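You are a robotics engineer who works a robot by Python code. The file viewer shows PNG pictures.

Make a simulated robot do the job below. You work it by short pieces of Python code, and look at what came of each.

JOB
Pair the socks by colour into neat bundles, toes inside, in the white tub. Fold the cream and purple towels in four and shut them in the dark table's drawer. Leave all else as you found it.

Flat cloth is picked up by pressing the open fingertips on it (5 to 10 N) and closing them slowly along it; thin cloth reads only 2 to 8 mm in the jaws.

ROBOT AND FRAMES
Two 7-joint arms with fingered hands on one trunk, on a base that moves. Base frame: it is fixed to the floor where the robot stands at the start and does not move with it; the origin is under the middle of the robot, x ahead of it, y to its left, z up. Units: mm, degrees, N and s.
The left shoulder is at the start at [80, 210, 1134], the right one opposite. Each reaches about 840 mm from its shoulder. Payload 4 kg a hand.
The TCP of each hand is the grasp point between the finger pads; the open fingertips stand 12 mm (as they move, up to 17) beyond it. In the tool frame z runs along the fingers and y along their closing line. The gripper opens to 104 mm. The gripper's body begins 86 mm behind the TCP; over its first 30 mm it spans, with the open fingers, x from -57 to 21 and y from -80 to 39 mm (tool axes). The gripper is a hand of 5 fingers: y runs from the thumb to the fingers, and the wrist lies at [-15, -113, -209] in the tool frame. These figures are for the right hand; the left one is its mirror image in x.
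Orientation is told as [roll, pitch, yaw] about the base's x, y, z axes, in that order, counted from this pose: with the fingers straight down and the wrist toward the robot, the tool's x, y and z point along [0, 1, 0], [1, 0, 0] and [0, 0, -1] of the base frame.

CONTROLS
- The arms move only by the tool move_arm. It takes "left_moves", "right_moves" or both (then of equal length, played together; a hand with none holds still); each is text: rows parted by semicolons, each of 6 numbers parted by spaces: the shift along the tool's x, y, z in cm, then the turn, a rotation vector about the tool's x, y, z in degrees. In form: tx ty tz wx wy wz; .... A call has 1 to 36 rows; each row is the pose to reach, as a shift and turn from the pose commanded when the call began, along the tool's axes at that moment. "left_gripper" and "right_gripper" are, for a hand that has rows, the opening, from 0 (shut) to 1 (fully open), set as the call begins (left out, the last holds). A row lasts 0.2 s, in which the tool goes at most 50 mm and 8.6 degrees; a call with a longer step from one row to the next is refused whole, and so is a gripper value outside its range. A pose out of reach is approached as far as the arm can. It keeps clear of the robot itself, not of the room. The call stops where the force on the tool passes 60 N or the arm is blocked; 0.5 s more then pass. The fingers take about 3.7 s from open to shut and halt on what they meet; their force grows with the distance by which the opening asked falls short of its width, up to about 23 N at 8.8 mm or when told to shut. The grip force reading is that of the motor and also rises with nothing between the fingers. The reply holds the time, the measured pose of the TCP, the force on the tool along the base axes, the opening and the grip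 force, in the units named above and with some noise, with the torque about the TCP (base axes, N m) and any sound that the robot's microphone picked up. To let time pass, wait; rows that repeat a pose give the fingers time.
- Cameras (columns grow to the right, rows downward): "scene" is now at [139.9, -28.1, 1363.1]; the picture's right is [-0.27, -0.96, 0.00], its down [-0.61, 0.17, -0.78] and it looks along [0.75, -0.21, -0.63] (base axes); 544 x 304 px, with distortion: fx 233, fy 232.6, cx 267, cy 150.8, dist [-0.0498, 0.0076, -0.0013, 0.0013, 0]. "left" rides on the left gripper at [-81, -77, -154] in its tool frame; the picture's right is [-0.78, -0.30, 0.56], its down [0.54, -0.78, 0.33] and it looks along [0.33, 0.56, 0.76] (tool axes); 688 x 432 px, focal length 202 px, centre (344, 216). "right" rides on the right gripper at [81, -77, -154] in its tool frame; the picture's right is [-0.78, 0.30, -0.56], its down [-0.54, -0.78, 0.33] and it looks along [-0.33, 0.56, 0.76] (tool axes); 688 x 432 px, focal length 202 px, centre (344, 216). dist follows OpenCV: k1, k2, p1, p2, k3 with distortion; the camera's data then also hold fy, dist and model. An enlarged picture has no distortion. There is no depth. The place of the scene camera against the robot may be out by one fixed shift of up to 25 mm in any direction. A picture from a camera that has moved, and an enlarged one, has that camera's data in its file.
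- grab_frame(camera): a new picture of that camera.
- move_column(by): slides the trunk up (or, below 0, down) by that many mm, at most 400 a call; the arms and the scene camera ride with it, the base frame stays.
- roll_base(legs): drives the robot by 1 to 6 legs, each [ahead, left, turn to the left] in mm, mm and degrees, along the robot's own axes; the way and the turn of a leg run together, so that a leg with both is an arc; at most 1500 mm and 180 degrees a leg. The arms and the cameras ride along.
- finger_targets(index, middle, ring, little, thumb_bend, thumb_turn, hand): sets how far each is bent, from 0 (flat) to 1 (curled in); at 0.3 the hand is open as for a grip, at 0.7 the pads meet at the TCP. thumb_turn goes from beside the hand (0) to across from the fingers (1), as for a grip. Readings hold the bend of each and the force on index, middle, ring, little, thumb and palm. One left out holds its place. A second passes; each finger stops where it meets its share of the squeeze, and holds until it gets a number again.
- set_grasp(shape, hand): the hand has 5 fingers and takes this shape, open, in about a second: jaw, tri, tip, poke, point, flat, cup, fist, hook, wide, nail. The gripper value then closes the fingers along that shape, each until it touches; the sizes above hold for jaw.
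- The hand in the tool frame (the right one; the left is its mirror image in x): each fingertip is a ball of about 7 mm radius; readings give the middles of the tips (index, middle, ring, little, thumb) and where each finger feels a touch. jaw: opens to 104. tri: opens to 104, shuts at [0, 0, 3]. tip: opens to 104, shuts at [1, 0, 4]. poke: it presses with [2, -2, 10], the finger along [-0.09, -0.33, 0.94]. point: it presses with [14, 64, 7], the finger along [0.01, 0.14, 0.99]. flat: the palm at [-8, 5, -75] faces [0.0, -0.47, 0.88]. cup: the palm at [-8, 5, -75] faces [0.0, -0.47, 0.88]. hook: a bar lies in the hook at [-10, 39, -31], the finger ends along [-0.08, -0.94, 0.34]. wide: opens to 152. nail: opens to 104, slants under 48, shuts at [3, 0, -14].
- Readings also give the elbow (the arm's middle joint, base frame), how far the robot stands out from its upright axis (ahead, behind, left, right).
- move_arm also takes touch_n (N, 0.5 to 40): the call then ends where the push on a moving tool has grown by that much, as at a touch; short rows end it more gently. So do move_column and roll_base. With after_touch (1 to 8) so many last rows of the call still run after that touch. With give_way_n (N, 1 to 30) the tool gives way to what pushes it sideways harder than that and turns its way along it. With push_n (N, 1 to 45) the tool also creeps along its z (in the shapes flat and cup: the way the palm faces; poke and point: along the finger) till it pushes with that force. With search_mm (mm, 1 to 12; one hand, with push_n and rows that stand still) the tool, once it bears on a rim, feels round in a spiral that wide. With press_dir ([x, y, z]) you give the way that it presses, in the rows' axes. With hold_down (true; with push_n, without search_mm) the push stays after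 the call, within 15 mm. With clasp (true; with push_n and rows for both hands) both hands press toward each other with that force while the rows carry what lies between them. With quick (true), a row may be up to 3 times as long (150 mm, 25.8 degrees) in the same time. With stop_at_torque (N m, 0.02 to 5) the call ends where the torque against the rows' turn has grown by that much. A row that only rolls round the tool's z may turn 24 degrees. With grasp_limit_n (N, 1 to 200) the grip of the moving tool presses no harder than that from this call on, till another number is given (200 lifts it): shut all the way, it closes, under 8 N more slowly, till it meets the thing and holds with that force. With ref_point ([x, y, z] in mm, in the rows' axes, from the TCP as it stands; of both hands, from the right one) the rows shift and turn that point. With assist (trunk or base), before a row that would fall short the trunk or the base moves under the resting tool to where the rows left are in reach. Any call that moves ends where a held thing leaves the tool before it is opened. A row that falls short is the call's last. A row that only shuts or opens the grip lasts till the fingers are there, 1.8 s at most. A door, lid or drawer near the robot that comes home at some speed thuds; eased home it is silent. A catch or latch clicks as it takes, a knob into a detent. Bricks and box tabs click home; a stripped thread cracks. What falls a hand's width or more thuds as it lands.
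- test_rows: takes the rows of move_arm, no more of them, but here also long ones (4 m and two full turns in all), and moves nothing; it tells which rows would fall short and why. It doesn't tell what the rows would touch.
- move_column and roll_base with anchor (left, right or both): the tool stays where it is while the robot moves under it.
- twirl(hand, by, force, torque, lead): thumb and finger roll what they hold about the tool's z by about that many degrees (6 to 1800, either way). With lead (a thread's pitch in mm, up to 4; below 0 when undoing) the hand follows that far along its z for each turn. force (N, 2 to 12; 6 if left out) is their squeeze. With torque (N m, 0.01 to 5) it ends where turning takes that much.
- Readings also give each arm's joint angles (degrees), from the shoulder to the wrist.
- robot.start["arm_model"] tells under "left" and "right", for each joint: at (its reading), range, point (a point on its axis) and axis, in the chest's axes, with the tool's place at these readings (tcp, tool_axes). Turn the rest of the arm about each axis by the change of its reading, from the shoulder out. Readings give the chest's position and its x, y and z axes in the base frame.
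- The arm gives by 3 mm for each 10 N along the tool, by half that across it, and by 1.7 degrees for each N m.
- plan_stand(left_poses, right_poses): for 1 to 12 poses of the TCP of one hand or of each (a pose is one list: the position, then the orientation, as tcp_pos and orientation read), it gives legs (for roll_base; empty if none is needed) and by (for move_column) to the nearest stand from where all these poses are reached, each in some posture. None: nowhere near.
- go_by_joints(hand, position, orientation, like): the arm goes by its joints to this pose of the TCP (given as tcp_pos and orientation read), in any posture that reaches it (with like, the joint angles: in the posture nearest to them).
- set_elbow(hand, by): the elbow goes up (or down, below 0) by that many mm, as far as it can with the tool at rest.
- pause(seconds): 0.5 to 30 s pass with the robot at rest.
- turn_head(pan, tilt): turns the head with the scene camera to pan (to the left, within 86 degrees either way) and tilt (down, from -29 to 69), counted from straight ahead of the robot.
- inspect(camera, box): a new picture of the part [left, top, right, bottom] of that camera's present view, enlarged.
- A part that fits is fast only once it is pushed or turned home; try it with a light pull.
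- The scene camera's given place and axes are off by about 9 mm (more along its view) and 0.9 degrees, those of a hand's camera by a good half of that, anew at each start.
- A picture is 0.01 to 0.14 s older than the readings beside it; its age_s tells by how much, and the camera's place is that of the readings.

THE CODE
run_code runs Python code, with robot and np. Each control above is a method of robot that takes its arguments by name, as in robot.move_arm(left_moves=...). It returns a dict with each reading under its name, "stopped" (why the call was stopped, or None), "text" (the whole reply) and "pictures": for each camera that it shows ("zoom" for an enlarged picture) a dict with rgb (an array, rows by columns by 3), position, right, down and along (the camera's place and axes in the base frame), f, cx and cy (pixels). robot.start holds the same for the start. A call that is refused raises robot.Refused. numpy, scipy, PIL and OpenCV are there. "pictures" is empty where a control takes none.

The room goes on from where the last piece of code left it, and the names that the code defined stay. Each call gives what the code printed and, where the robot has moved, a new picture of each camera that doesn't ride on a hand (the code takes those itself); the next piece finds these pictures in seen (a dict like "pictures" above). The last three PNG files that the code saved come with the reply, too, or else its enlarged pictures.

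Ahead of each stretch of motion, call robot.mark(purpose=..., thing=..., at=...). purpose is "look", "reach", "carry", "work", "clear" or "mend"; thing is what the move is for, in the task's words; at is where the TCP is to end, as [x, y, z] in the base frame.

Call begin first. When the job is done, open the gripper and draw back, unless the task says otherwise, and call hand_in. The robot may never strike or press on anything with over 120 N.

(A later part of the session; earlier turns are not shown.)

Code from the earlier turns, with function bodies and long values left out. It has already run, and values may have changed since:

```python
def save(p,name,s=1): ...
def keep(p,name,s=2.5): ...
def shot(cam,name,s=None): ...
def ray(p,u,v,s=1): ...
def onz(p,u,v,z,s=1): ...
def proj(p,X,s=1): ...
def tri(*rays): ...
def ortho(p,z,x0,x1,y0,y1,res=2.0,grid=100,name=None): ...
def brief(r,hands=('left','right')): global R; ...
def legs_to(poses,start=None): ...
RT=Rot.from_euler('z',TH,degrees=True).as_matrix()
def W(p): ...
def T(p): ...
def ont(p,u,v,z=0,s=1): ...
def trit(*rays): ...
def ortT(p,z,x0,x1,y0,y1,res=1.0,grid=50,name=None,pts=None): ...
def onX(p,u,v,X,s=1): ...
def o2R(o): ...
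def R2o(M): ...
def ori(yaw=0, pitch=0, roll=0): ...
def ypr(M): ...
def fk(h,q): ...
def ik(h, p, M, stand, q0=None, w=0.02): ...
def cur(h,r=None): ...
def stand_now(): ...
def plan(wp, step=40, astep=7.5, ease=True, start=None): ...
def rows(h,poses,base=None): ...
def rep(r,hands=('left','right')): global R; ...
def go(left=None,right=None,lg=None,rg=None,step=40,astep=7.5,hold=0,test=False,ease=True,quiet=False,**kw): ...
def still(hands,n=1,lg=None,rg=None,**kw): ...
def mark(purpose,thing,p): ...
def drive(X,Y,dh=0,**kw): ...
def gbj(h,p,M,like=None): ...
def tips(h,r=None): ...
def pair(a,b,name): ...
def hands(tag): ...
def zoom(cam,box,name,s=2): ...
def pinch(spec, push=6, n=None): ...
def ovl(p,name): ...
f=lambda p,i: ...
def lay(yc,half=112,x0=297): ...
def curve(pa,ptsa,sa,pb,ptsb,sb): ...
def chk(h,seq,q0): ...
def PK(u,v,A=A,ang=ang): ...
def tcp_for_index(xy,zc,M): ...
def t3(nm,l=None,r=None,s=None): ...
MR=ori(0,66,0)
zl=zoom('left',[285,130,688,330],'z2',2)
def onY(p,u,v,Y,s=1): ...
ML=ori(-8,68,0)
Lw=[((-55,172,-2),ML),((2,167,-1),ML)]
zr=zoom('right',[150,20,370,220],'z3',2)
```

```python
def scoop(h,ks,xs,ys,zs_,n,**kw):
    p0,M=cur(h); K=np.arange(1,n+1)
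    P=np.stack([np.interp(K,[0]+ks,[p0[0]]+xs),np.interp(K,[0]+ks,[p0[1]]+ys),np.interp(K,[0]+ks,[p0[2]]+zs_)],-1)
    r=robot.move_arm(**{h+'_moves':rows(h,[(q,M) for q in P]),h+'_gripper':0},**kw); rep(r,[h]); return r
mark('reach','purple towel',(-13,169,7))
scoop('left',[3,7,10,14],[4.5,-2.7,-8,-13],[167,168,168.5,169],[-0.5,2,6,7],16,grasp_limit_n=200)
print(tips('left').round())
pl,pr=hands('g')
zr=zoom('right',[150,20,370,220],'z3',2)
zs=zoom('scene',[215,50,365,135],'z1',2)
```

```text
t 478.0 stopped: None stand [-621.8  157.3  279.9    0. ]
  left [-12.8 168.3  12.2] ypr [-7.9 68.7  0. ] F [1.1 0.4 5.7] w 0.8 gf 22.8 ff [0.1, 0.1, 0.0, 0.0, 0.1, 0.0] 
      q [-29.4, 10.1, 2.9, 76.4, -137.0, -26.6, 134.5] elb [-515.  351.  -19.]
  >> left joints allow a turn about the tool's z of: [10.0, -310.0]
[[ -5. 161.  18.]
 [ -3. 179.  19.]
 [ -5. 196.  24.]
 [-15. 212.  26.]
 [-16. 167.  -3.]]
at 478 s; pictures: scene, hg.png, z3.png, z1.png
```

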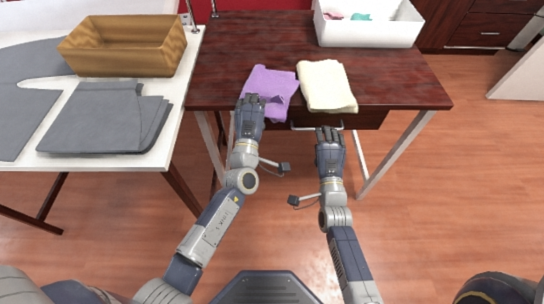

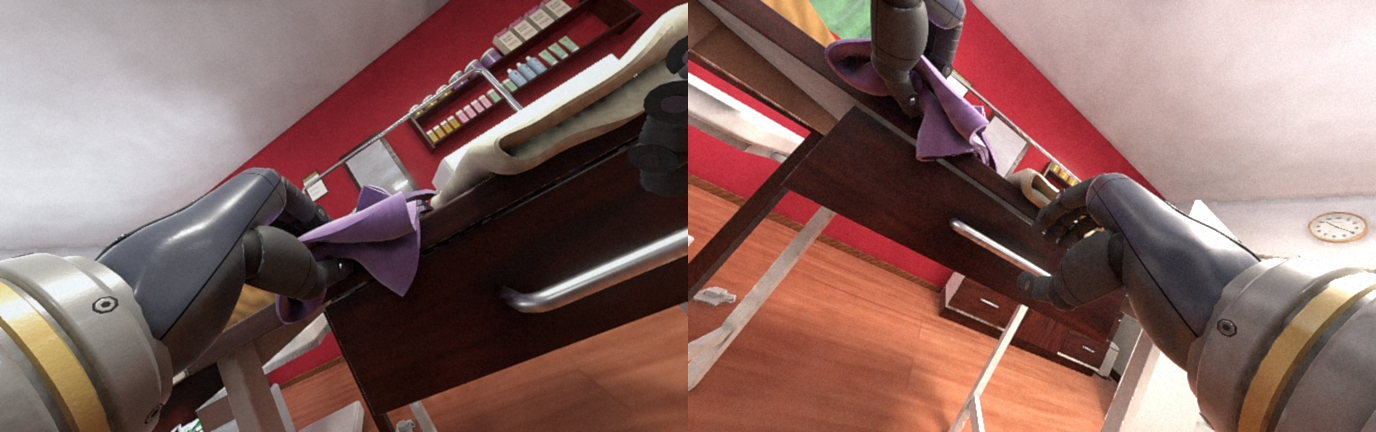

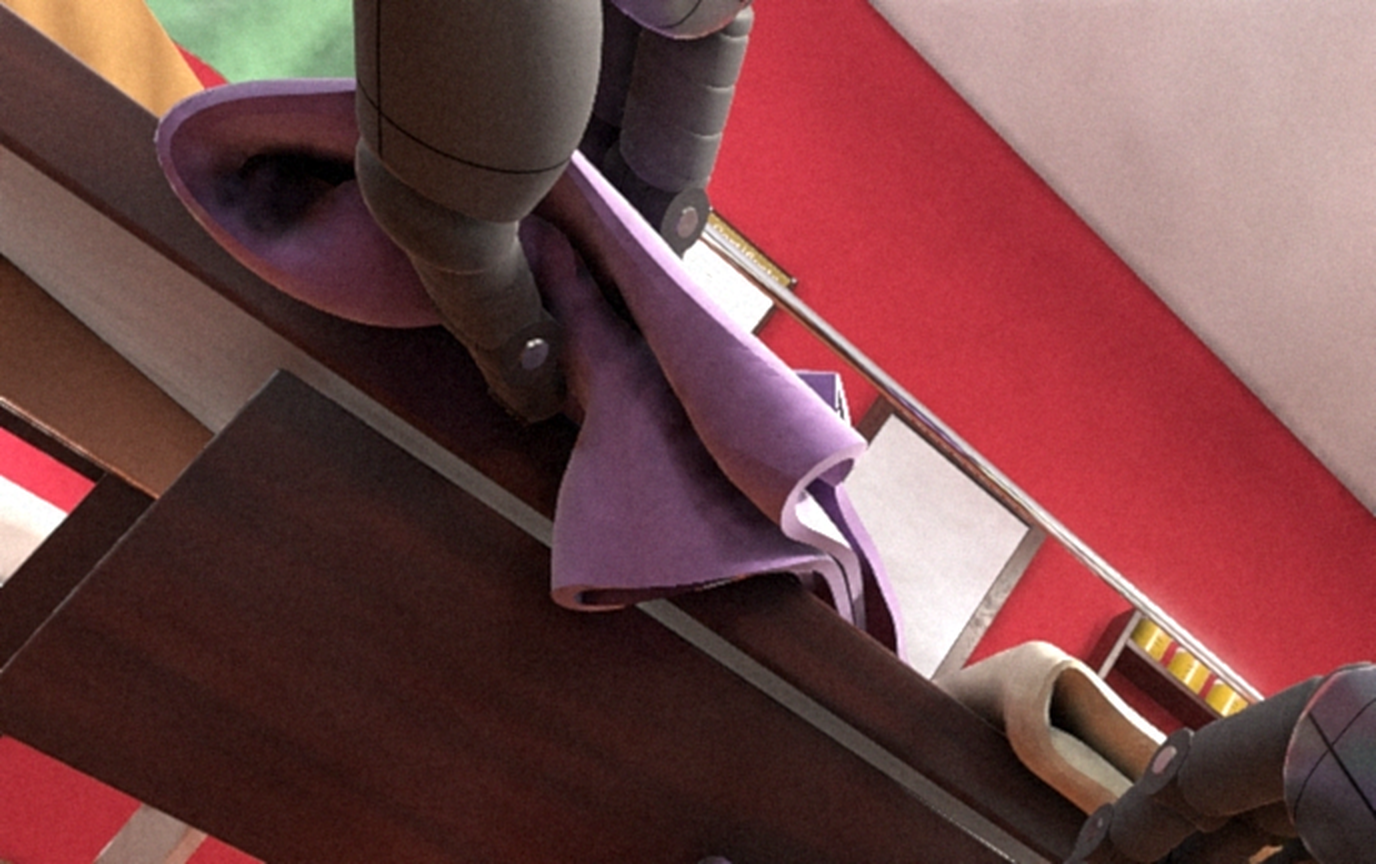

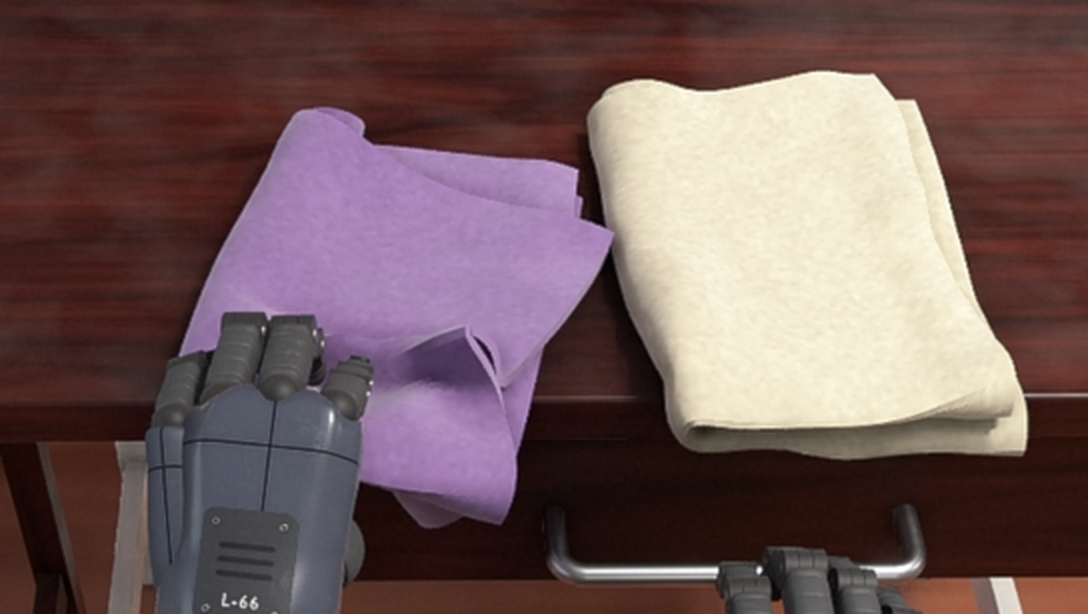

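```python
mark('reach','drawer',(-21,0,-80))
Lw=[((-14,168,40),ori(-7,62,0)),((-12,166,75),ori(-5,52,0))]
Rw=[((-52,0,-74),MR),((-21,0,-80),MR)]
pl_=go(Lw,Rw,test=True,step=12)
go(Lw,Rw,step=12)
pl,pr=hands('h')
zl=zoom('left',[285,130,688,420],'z2',2)
zr=zoom('right',[130,10,450,330],'z3',2)
print(tips('right').round())
```

```text
8 rows: every row is in reach
left fingertips at the last pose, as now bent (base frame): [[1105.0, -201.0, 871.0], [1105.0, -220.0, 873.0], [1107.0, -236.0, 879.0], [1118.0, -252.0, 885.0], [1121.0, -208.0, 856.0]]
right fingertips at the last pose, as now bent (base frame): [[1098.0, -49.0, 741.0], [1097.0, -32.0, 741.0], [1099.0, -16.0, 743.0], [1108.0, 1.0, 751.0], [1119.0, -42.0, 693.0]]
t 480.0 stopped: None stand [-620.7  157.2  279.7    0. ]
  left [-11.5 165.5  70.5] ypr [-5.4 51.6  0.4] F [-0.4  1.  -1.8] w 0.0 gf 23.4 ff [0.0, 0.1, 0.1, 0.0, 0.0, 0.0] 
      q [-47.3, 17.8, 22.4, 94.2, -48.5, -28.2, 38.0] elb [-498.  308.  -11.]
  right [-20.6  -0.4 -79.6] ypr [ 0.  66.3 -0. ] F [-1.3 -0.9 -3. ] w 37.1 gf 0.0 ff [0.2, 0.0, 0.1, 0.1, 0.0, 0.0] 
      q [18.0, 3.3, -27.5, 68.2, 17.5, 33.4, -15.4] elb [-546.  -61.  -21.]
  >> left joints allow a turn about the tool's z of: [10.0, -190.0] | right joints allow a turn about the tool's z of: [170.0, -300.0]
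[[  -6.    6.  -57.]
 [  -7.  -11.  -59.]
 [ -10.  -28.  -56.]
 [ -21.  -43.  -48.]
 [ -30.   -0. -107.]]
at 480 s; pictures: scene, hh.png, z2.png, z3.png
```

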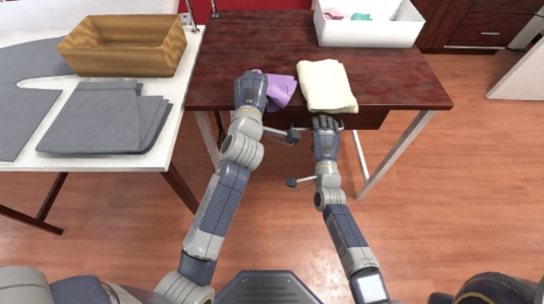

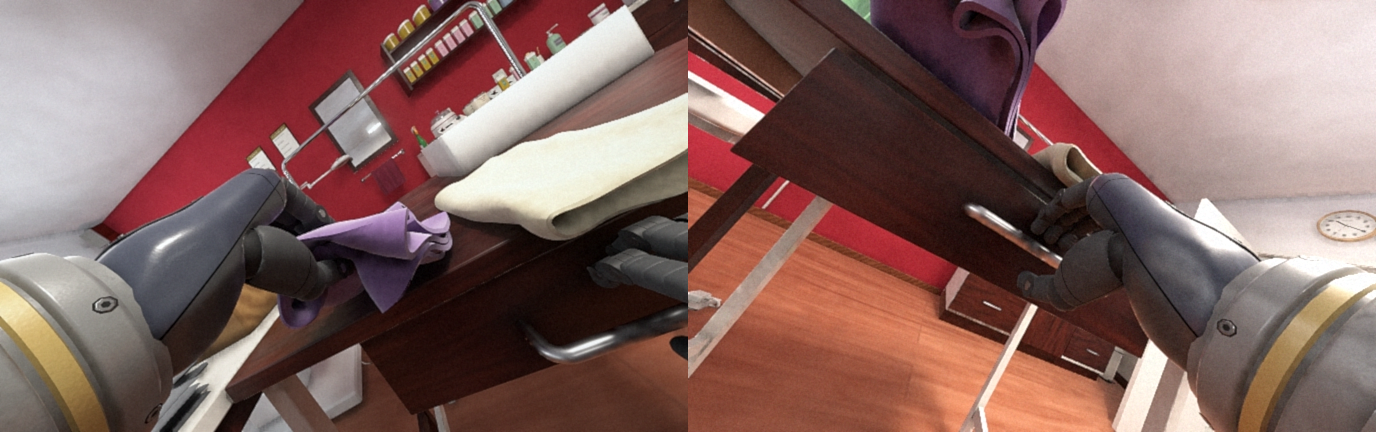

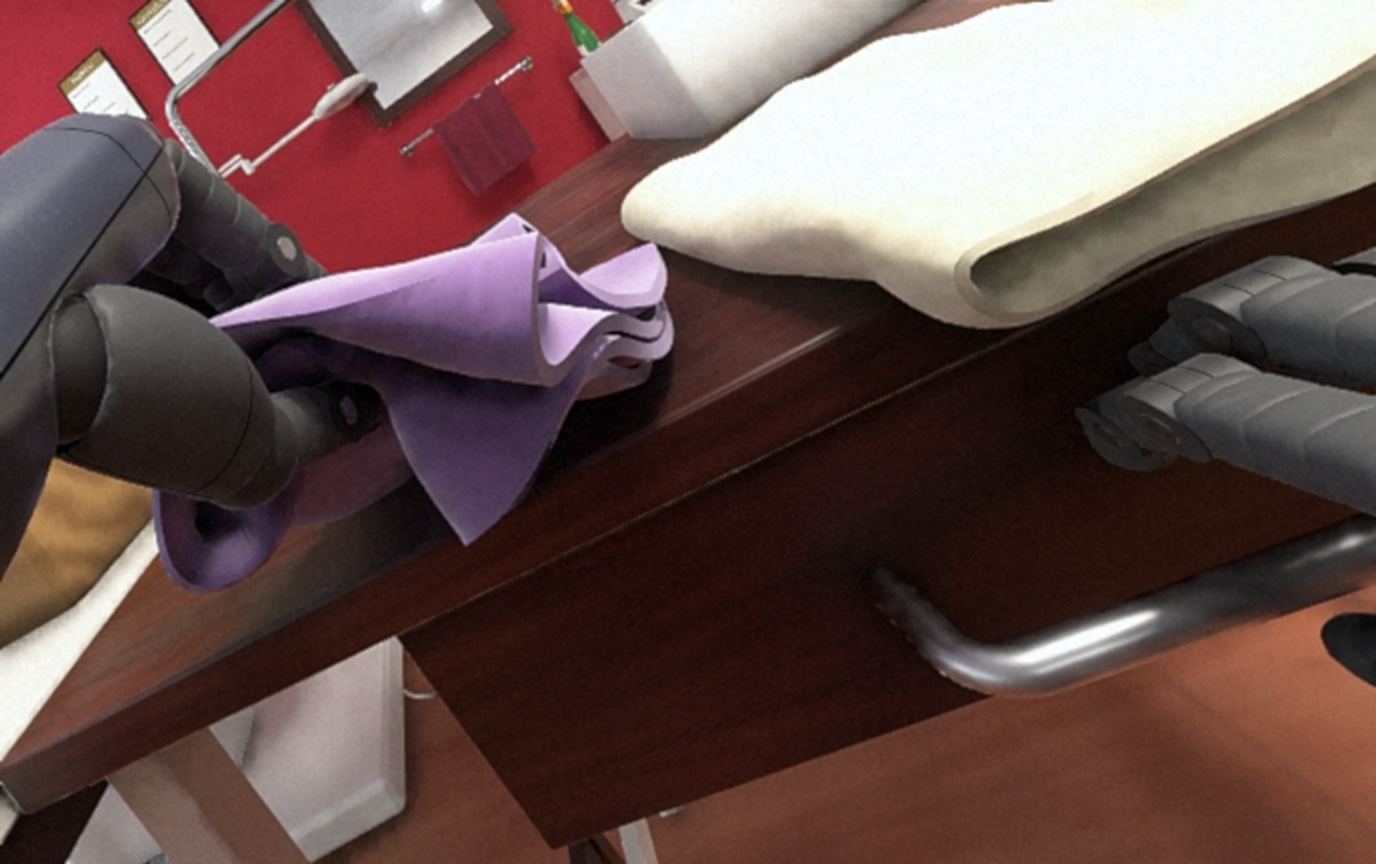

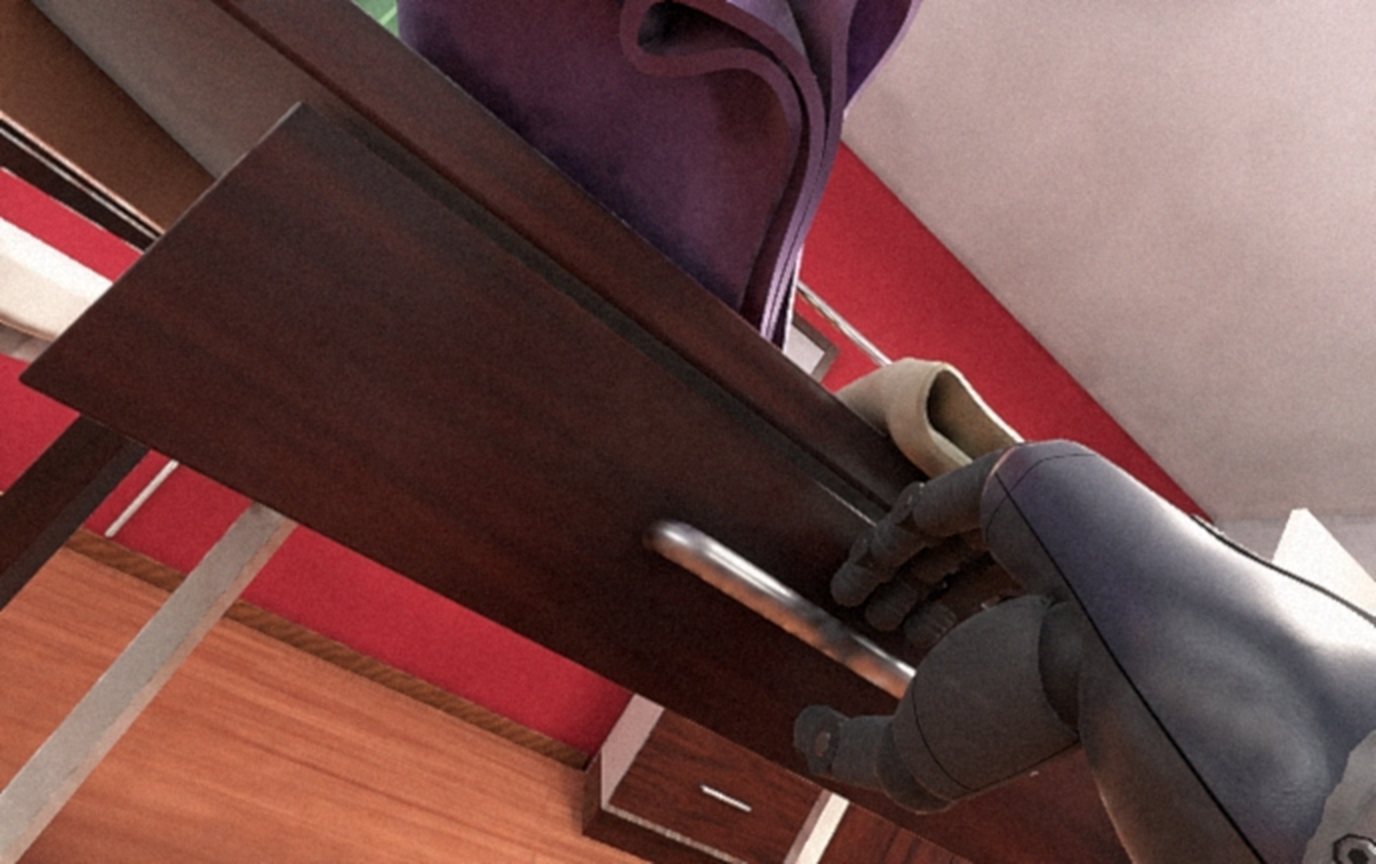

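```python
def barXZ(obs):
    A_=[];b_=[]
    for p_,u,v in obs:
        o,d=ray(p_,u,v,2); o=T(o); d=d@RT; n_=np.array([d[2],-d[0]]); n_/=np.linalg.norm(n_); A_.append(n_); b_.append(n_@o[[0,2]])
    return np.linalg.lstsq(np.array(A_),np.array(b_),rcond=None)[0]
b=barXZ([(zl,1150,622),(zl,1300,562),(zr,760,590),(zr,880,665)]); print('bar',b)
print('index tip seen',barXZ([(zl,1120,440),(zr,852,582)]),tips('right')[0])
```

```text
bar [-31.6 -74.9]
index tip seen [ -8.5 -52.5] [ -6.2   5.9 -57.4]
at 480 s; pictures: none, as the robot has not moved
```

```python
p0,M=cur('right')
r=robot.move_arm(right_moves=rows('right',[(p0+np.array([-1,0,-2.5])*min(1,(i+1)/3),M) for i in range(7)]),right_gripper=0,grasp_limit_n=200); rep(r,['right'])
p0,M=cur('right')
mark('work','drawer',p0+[-300,0,0])
r=robot.move_arm(right_moves=rows('right',[(p0+np.array([-d,0,0]),M) for d in (2,5,9,14,19,24,29,34,39,44,49)]),touch_n=30); rep(r,['right'])
print(r['text'][:400])
p=shot('scene','s_h',2)
```

```text
t 483.6 stopped: None stand [-619.8  157.1  279.7    0. ]
  right [-19.6  -0.4 -82.8] ypr [ 1.1 66.2 -1.1] F [ 4.2 -0.8 -3.1] w 0.0 gf 23.1 ff [14.4, 0.0, 3.2, 5.3, 22.7, 0.1] 
      q [18.0, 3.5, -27.5, 67.6, 17.1, 33.7, -15.4] elb [-545.  -61.  -21.]
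  >> right joints allow a turn about the tool's z of: [170.0, -300.0]
t 486.2 stopped: None stand [-618.6  157.1  279.6    0. ]
  right [-64.7  -0.5 -83.4] ypr [ 0.9 66.1 -0.7] F [14.6 -1.4 -3.1] w 0.0 gf 23.0 ff [15.7, 4.2, 4.7, 2.0, 20.7, 0.1] 
      q [19.1, -5.9, -24.0, 75.4, 6.8, 33.8, -9.3] elb [-591.  -44.  -17.]
  >> right joints allow a turn about the tool's z of: [160.0, -150.0]
time: 486.2
left_tcp_pos: [1113.5, -208.5, 868.4]
left_orientation: [0.4, -51.5, 178.9]
left_force: [0.3, -0.2, -1.7]
left_wrist_torque: [0.1, 0.06, -0.24]
left_gripper_width: 0.0
left_finger_force: 22.8
left_shape: jaw
left_bend: [0.65, 0.7, 0.69, 0.72, 0.64, 1.0]
left_finger forces: [0.0, 0.0, 0.1, 0.0, 0.1, 0.0]
left_fingertips: [[-8.3, 6.3, 4.9], [12.8, 6.6, 5.2], [27.6, 9.5, -0.9], [42.6, 0.6
at 486 s; pictures: scene, s_h.png
```

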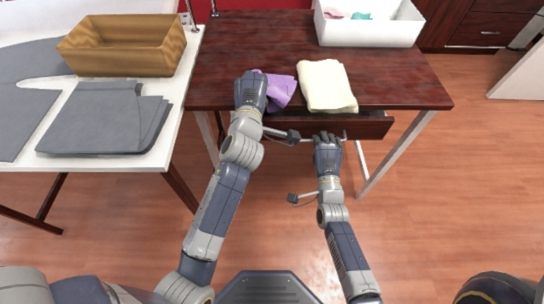

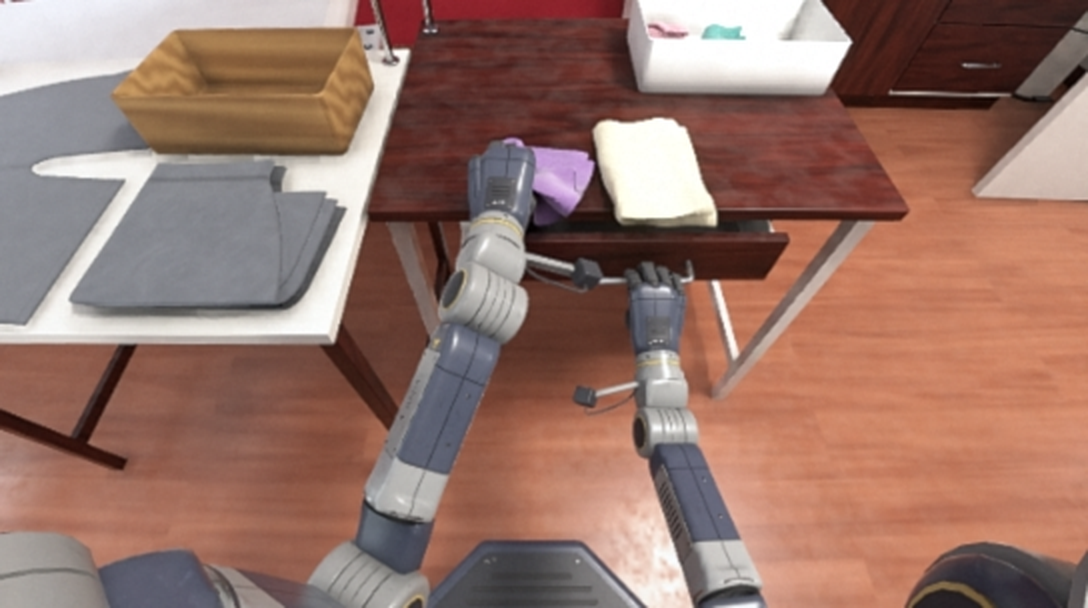

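```python
p0,M=cur('right')
rw=rows('right',[(p0+np.array([-d,0,0]),M) for d in np.arange(1,29)*10.])
print(robot.test_rows(right_moves=rw)['text'][:300])
r=robot.move_arm(right_moves=rw,touch_n=12); rep(r,['right'])
print(r.get('sound'),[l for l in r['text'].split('\n') if 'sound' in l.lower() or 'heard' in l.lower()])
p=shot('scene','s_h',2.5)
pl,pr=hands('i')
```

```text
every row is in reach
right fingertips at the last pose, as now bent (base frame): [[1435.0, -26.0, 719.0], [1438.0, -8.0, 719.0], [1436.0, 7.0, 721.0], [1445.0, 23.0, 732.0], [1441.0, -19.0, 711.0]]
t 496.7 stopped: stopped in row 25 (right hand): the force on the tool changed by as much as was asked; the commanded pose now lies on the row's line, as far along as the tool got stand [-620.8  156.8  279.4    0. ]
  right [-299.5   -1.7  -83.9] ypr [ 0.6 66.1 -0.5] F [ 6.3 -4.  -2.7] w 0.0 gf 23.0 ff [16.7, 0.0, 3.3, 3.8, 23.8, 0.1] 
      q [9.4, -46.4, -7.4, 93.1, -6.7, 56.1, -0.7] elb [-772.  -17.   87.]
  >> right joints allow a turn about the tool's z of: [20.0, -110.0] | stopped in row 25 (right hand): the force on the tool changed by as much as was asked; the commanded pose now lies on the row's line, as far along as the tool got
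None []
at 497 s; pictures: scene, s_h.png, hi.png
```

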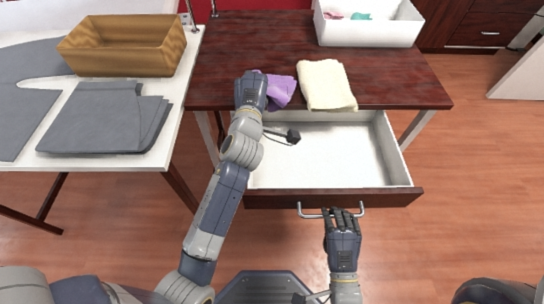

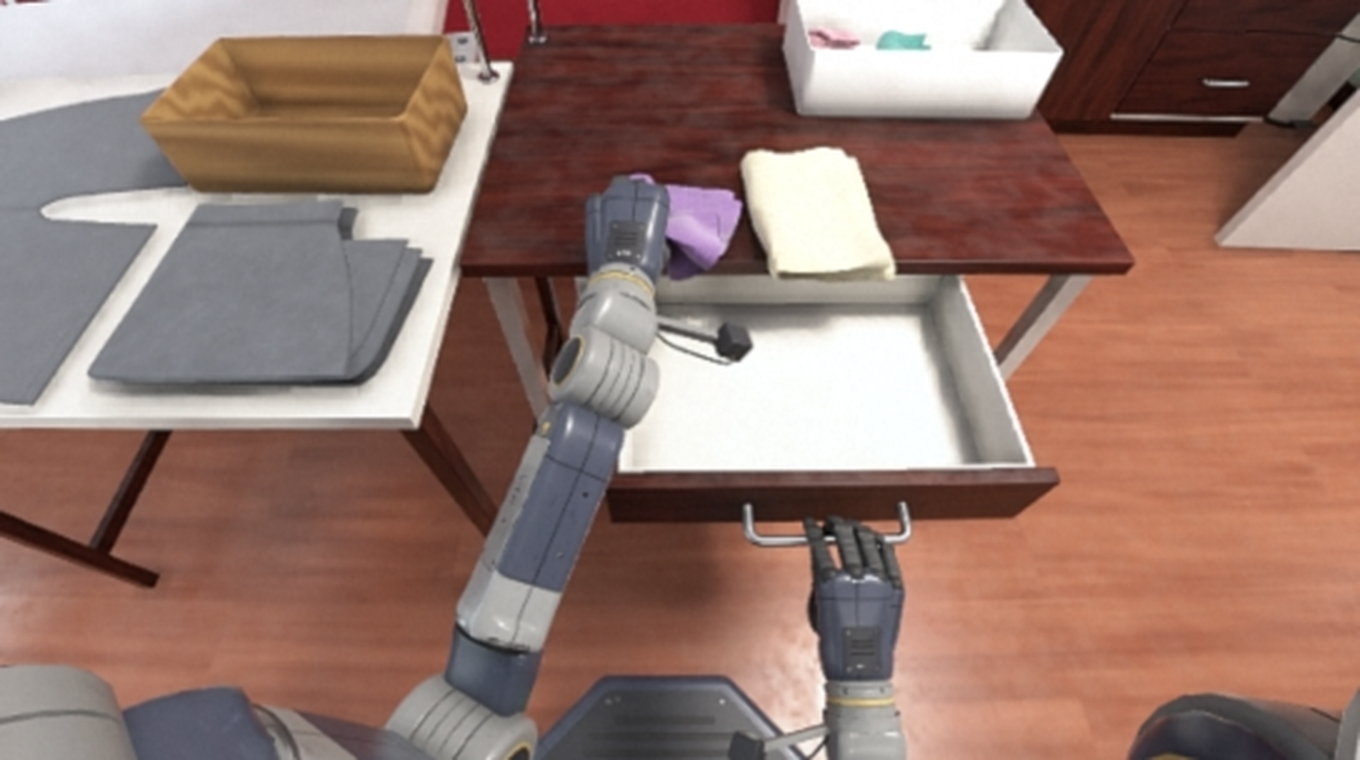

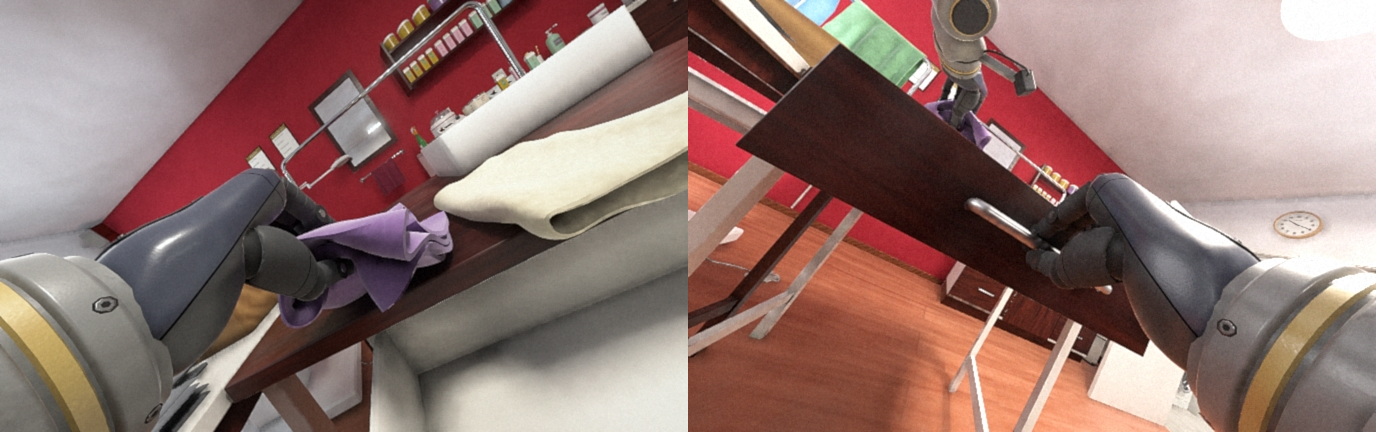

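```python
zs=zoom('scene',[225,95,435,215],'z1',2)
zl=zoom('left',[330,200,688,432],'z2',2)
```

```text
at 497 s; pictures: z1.png, z2.png
```

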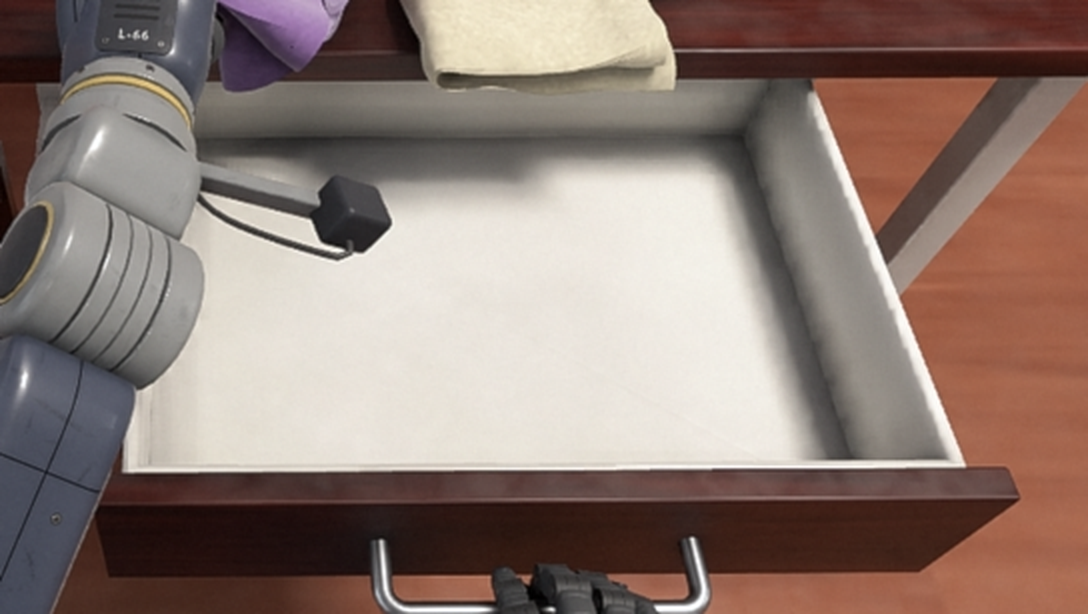

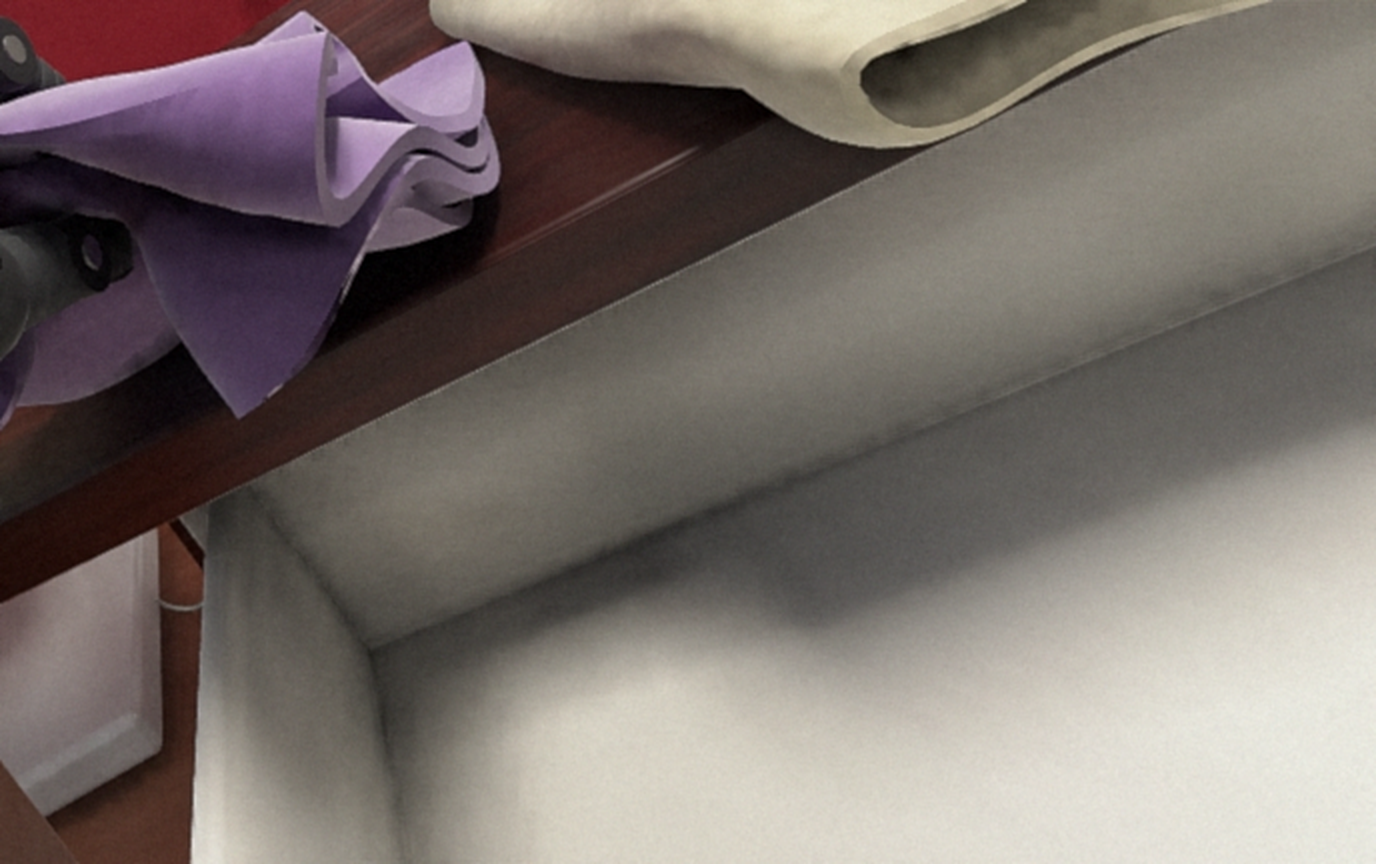

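```python
print('back floor line',barXZ([(zl,372,650),(zl,800,476),(zl,1370,245),(zs,300,137),(zs,740,134)]))
for zz in (-105,-115,-125):
    print(zz,'BL',ont(zl,372,650,zz,2).round(),'left line',ont(zl,402,860,zz,2).round(),ont(zs,150,460,zz,2).round(),'BR',ont(zs,745,134,zz,2).round(),'right line',ont(zs,850,455,zz,2).round())
for zz in (-26,-34):
    print(zz,'front inner',[ont(zs,u,v,zz,2).round().tolist() for u,v in ((133,466),(955,461))],'panel',[ont(zs,u,v,zz,2).round().tolist() for u,v in ((104,474),(1007,467),(1019,497))],'right wall',ont(zs,810,80,zz,2).round(),'left wall',ont(zl,200,800,zz,2).round())
print('table edge',ont(zs,850,48,0,2).round(),onX(zs,850,76,3,2).round())
print('handle',[onX(zs,u,v,-308,2).round().tolist() for u,v in ((440,608),(660,606))])
```

```text
back floor line [  84.  -161.4]
-105 BL [  27.  192. -105.] left line [ -27.  195. -105.] [-208.  195. -105.] BR [  34. -198. -105.] right line [-206. -194. -105.]
-115 BL [  37.  197. -115.] left line [ -20.  199. -115.] [-203.  196. -115.] BR [  43. -204. -115.] right line [-201. -200. -115.]
-125 BL [  48.  201. -125.] left line [ -12.  204. -125.] [-198.  197. -125.] BR [  52. -210. -125.] right line [-196. -206. -125.]
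-26 front inner [[-250.0, 198.0, -26.0], [-248.0, -196.0, -26.0]] panel [[-254.0, 212.0, -26.0], [-251.0, -220.0, -26.0], [-267.0, -219.0, -26.0]] right wall [   6. -201.  -26.] left wall [-68. 197. -26.]
-34 front inner [[-246.0, 199.0, -34.0], [-244.0, -202.0, -34.0]] panel [[-250.0, 213.0, -34.0], [-248.0, -226.0, -34.0], [-263.0, -225.0, -34.0]] right wall [  14. -206.  -34.] left wall [-61. 203. -34.]
table edge [   6. -213.    0.] [   3. -221.  -20.]
handle [[-308.0, 53.0, -59.0], [-308.0, -51.0, -57.0]]
at 497 s; pictures: none, as the robot has not moved
```

```python
up=[((-8,150,140),ori(-3,36,0)),((-18,118,185),ori(0,22,0)),((-38,100,150),ori(0,18,0))]
dn=[((-40,100,80),ori(0,18,0)),((-60,100,45),ori(0,20,0)),((-52,100,5),ori(0,22,0)),((-100,100,-42),ori(0,18,0)),((-152,100,-84),ori(0,12,0))]
pl_=go(up+dn,test=True,step=25)
st=stand_now(); chk('left',up+dn,R['left_joint angles'])
```

```text
21 rows: every row is in reach
left fingertips at the last pose, as now bent (base frame): [[1241.0, -125.0, 711.0], [1243.0, -146.0, 711.0], [1242.0, -161.0, 718.0], [1254.0, -174.0, 727.0], [1264.0, -131.0, 709.0]]
left [ -8 150 140] [-3. 36.  0.] [-46.  38.  20.  96. -34. -60.  13.] 0.0 elb [-426.  239.   31.] wr [-222.  176.  243.]
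left [-18 118 185] [ 0. 22.  0.] [-47.  57.  19.  85. -40. -81.  12.] 0.0 elb [-381.  183.  100.] wr [-202.  133.  336.]
left [-38 100 150] [ 0. 18.  0.] [-50.  54.  20.  85. -41. -83.  15.] 0.0 elb [-397.  182.   88.] wr [-211.  115.  314.]
left [-40 100  80] [ 0. 18.  0.] [-51.  44.  21.  86. -39. -75.  21.] 0.0 elb [-424.  208.   51.] wr [-213.  115.  244.]
left [-60 100  45] [ 0. 20.  0.] [-54.  36.  21.  89. -40. -71.  26.] 0.0 elb [-452.  230.   25.] wr [-238.  115.  203.]
left [-52 100   5] [ 0. 22.  0.] [-54.  31.  21.  86. -41. -63.  32.] 0.0 elb [-464.  248.   13.] wr [-236.  115.  156.]
left [-100  100  -42] [ 0. 18.  0.] [-59.  23.  21.  89. -41. -66.  38.] 0.0 elb [-494.  275.   -4.] wr [-273.  115.  122.]
left [-152  100  -84] [ 0. 12.  0.] [-63.  17.  20.  92. -38. -71.  43.] 0.0 elb [-515.  301.  -13.] wr [-306.  115.   97.]
at 497 s; pictures: scene
```

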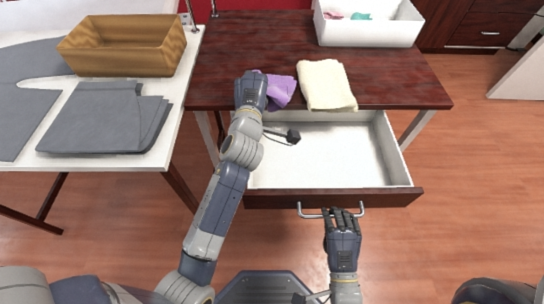

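```python
mark('carry','purple towel',(-152,116,-84))
up=[((-8,155,140),ori(-3,36,0)),((-20,135,195),ori(0,22,0)),((-48,120,165),ori(0,18,0))]
go(up,step=16)
pl,pr=hands('j')
p=shot('scene','s_i',2.5)
zr=zoom('right',[170,0,370,180],'z3',2)
```

```text
t 500.8 stopped: None stand [-620.   156.3  279.4    0. ]
  left [-47.6 120.9 165. ] ypr [ 0.1 17.9  0.2] F [-0.4 -0.5  1.1] w 0.0 gf 22.9 ff [0.0, 0.0, 0.0, 0.1, 0.1, 0.0] 
      q [-47.8, 54.0, 17.0, 89.5, -38.7, -87.1, 13.1] elb [-391.  192.   88.]
  >> left joints allow a turn about the tool's z of: [160.0, -110.0]
at 501 s; pictures: scene, hj.png, s_i.png, z3.png
```

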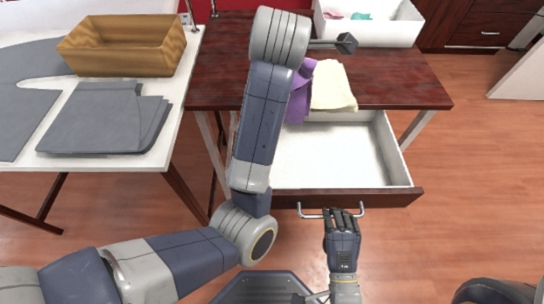

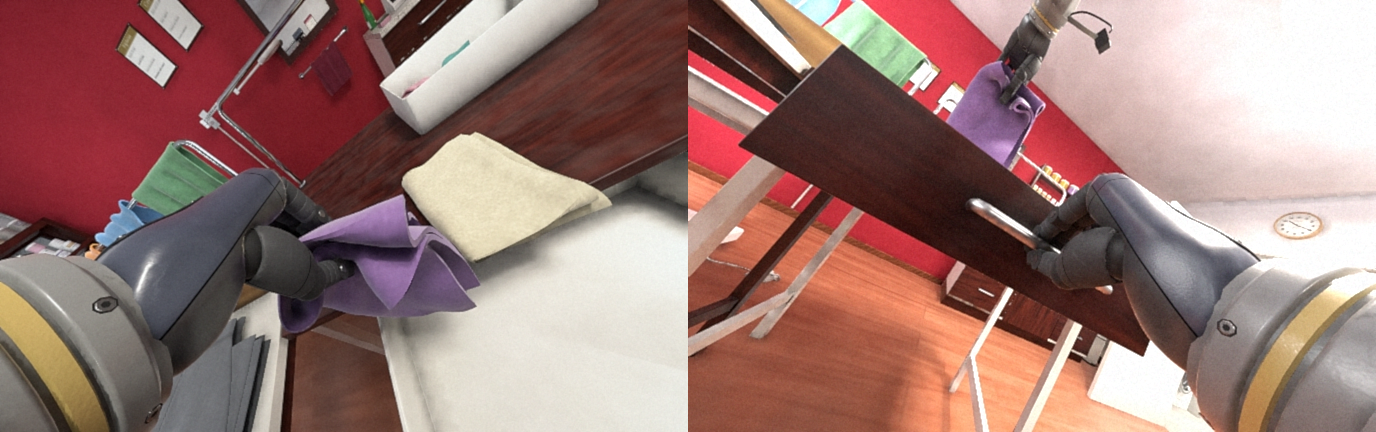

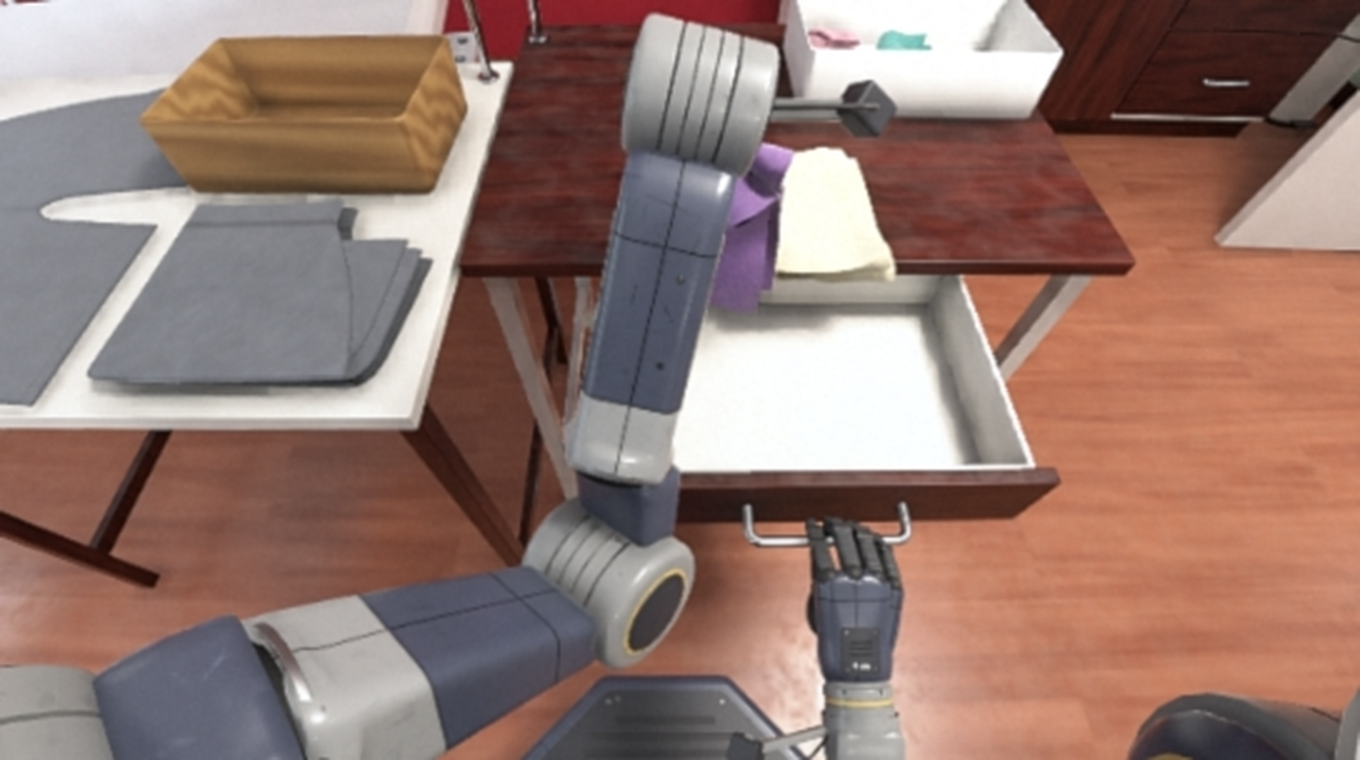

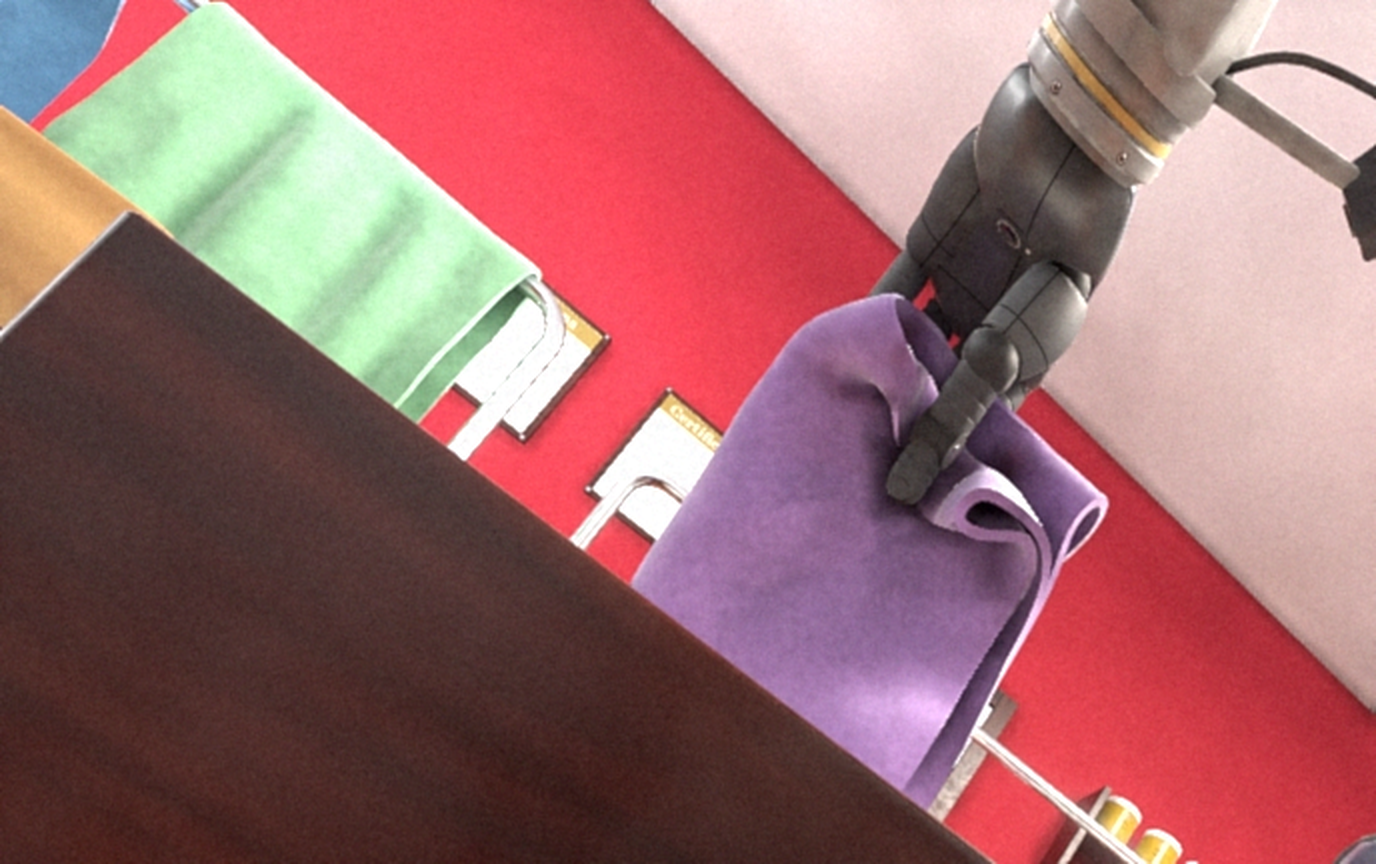

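```python
zl=zoom('left',[265,165,510,350],'z2',2)
zs=zoom('scene',[255,45,365,135],'z1',2)
```

```text
at 501 s; pictures: z2.png, z1.png
```

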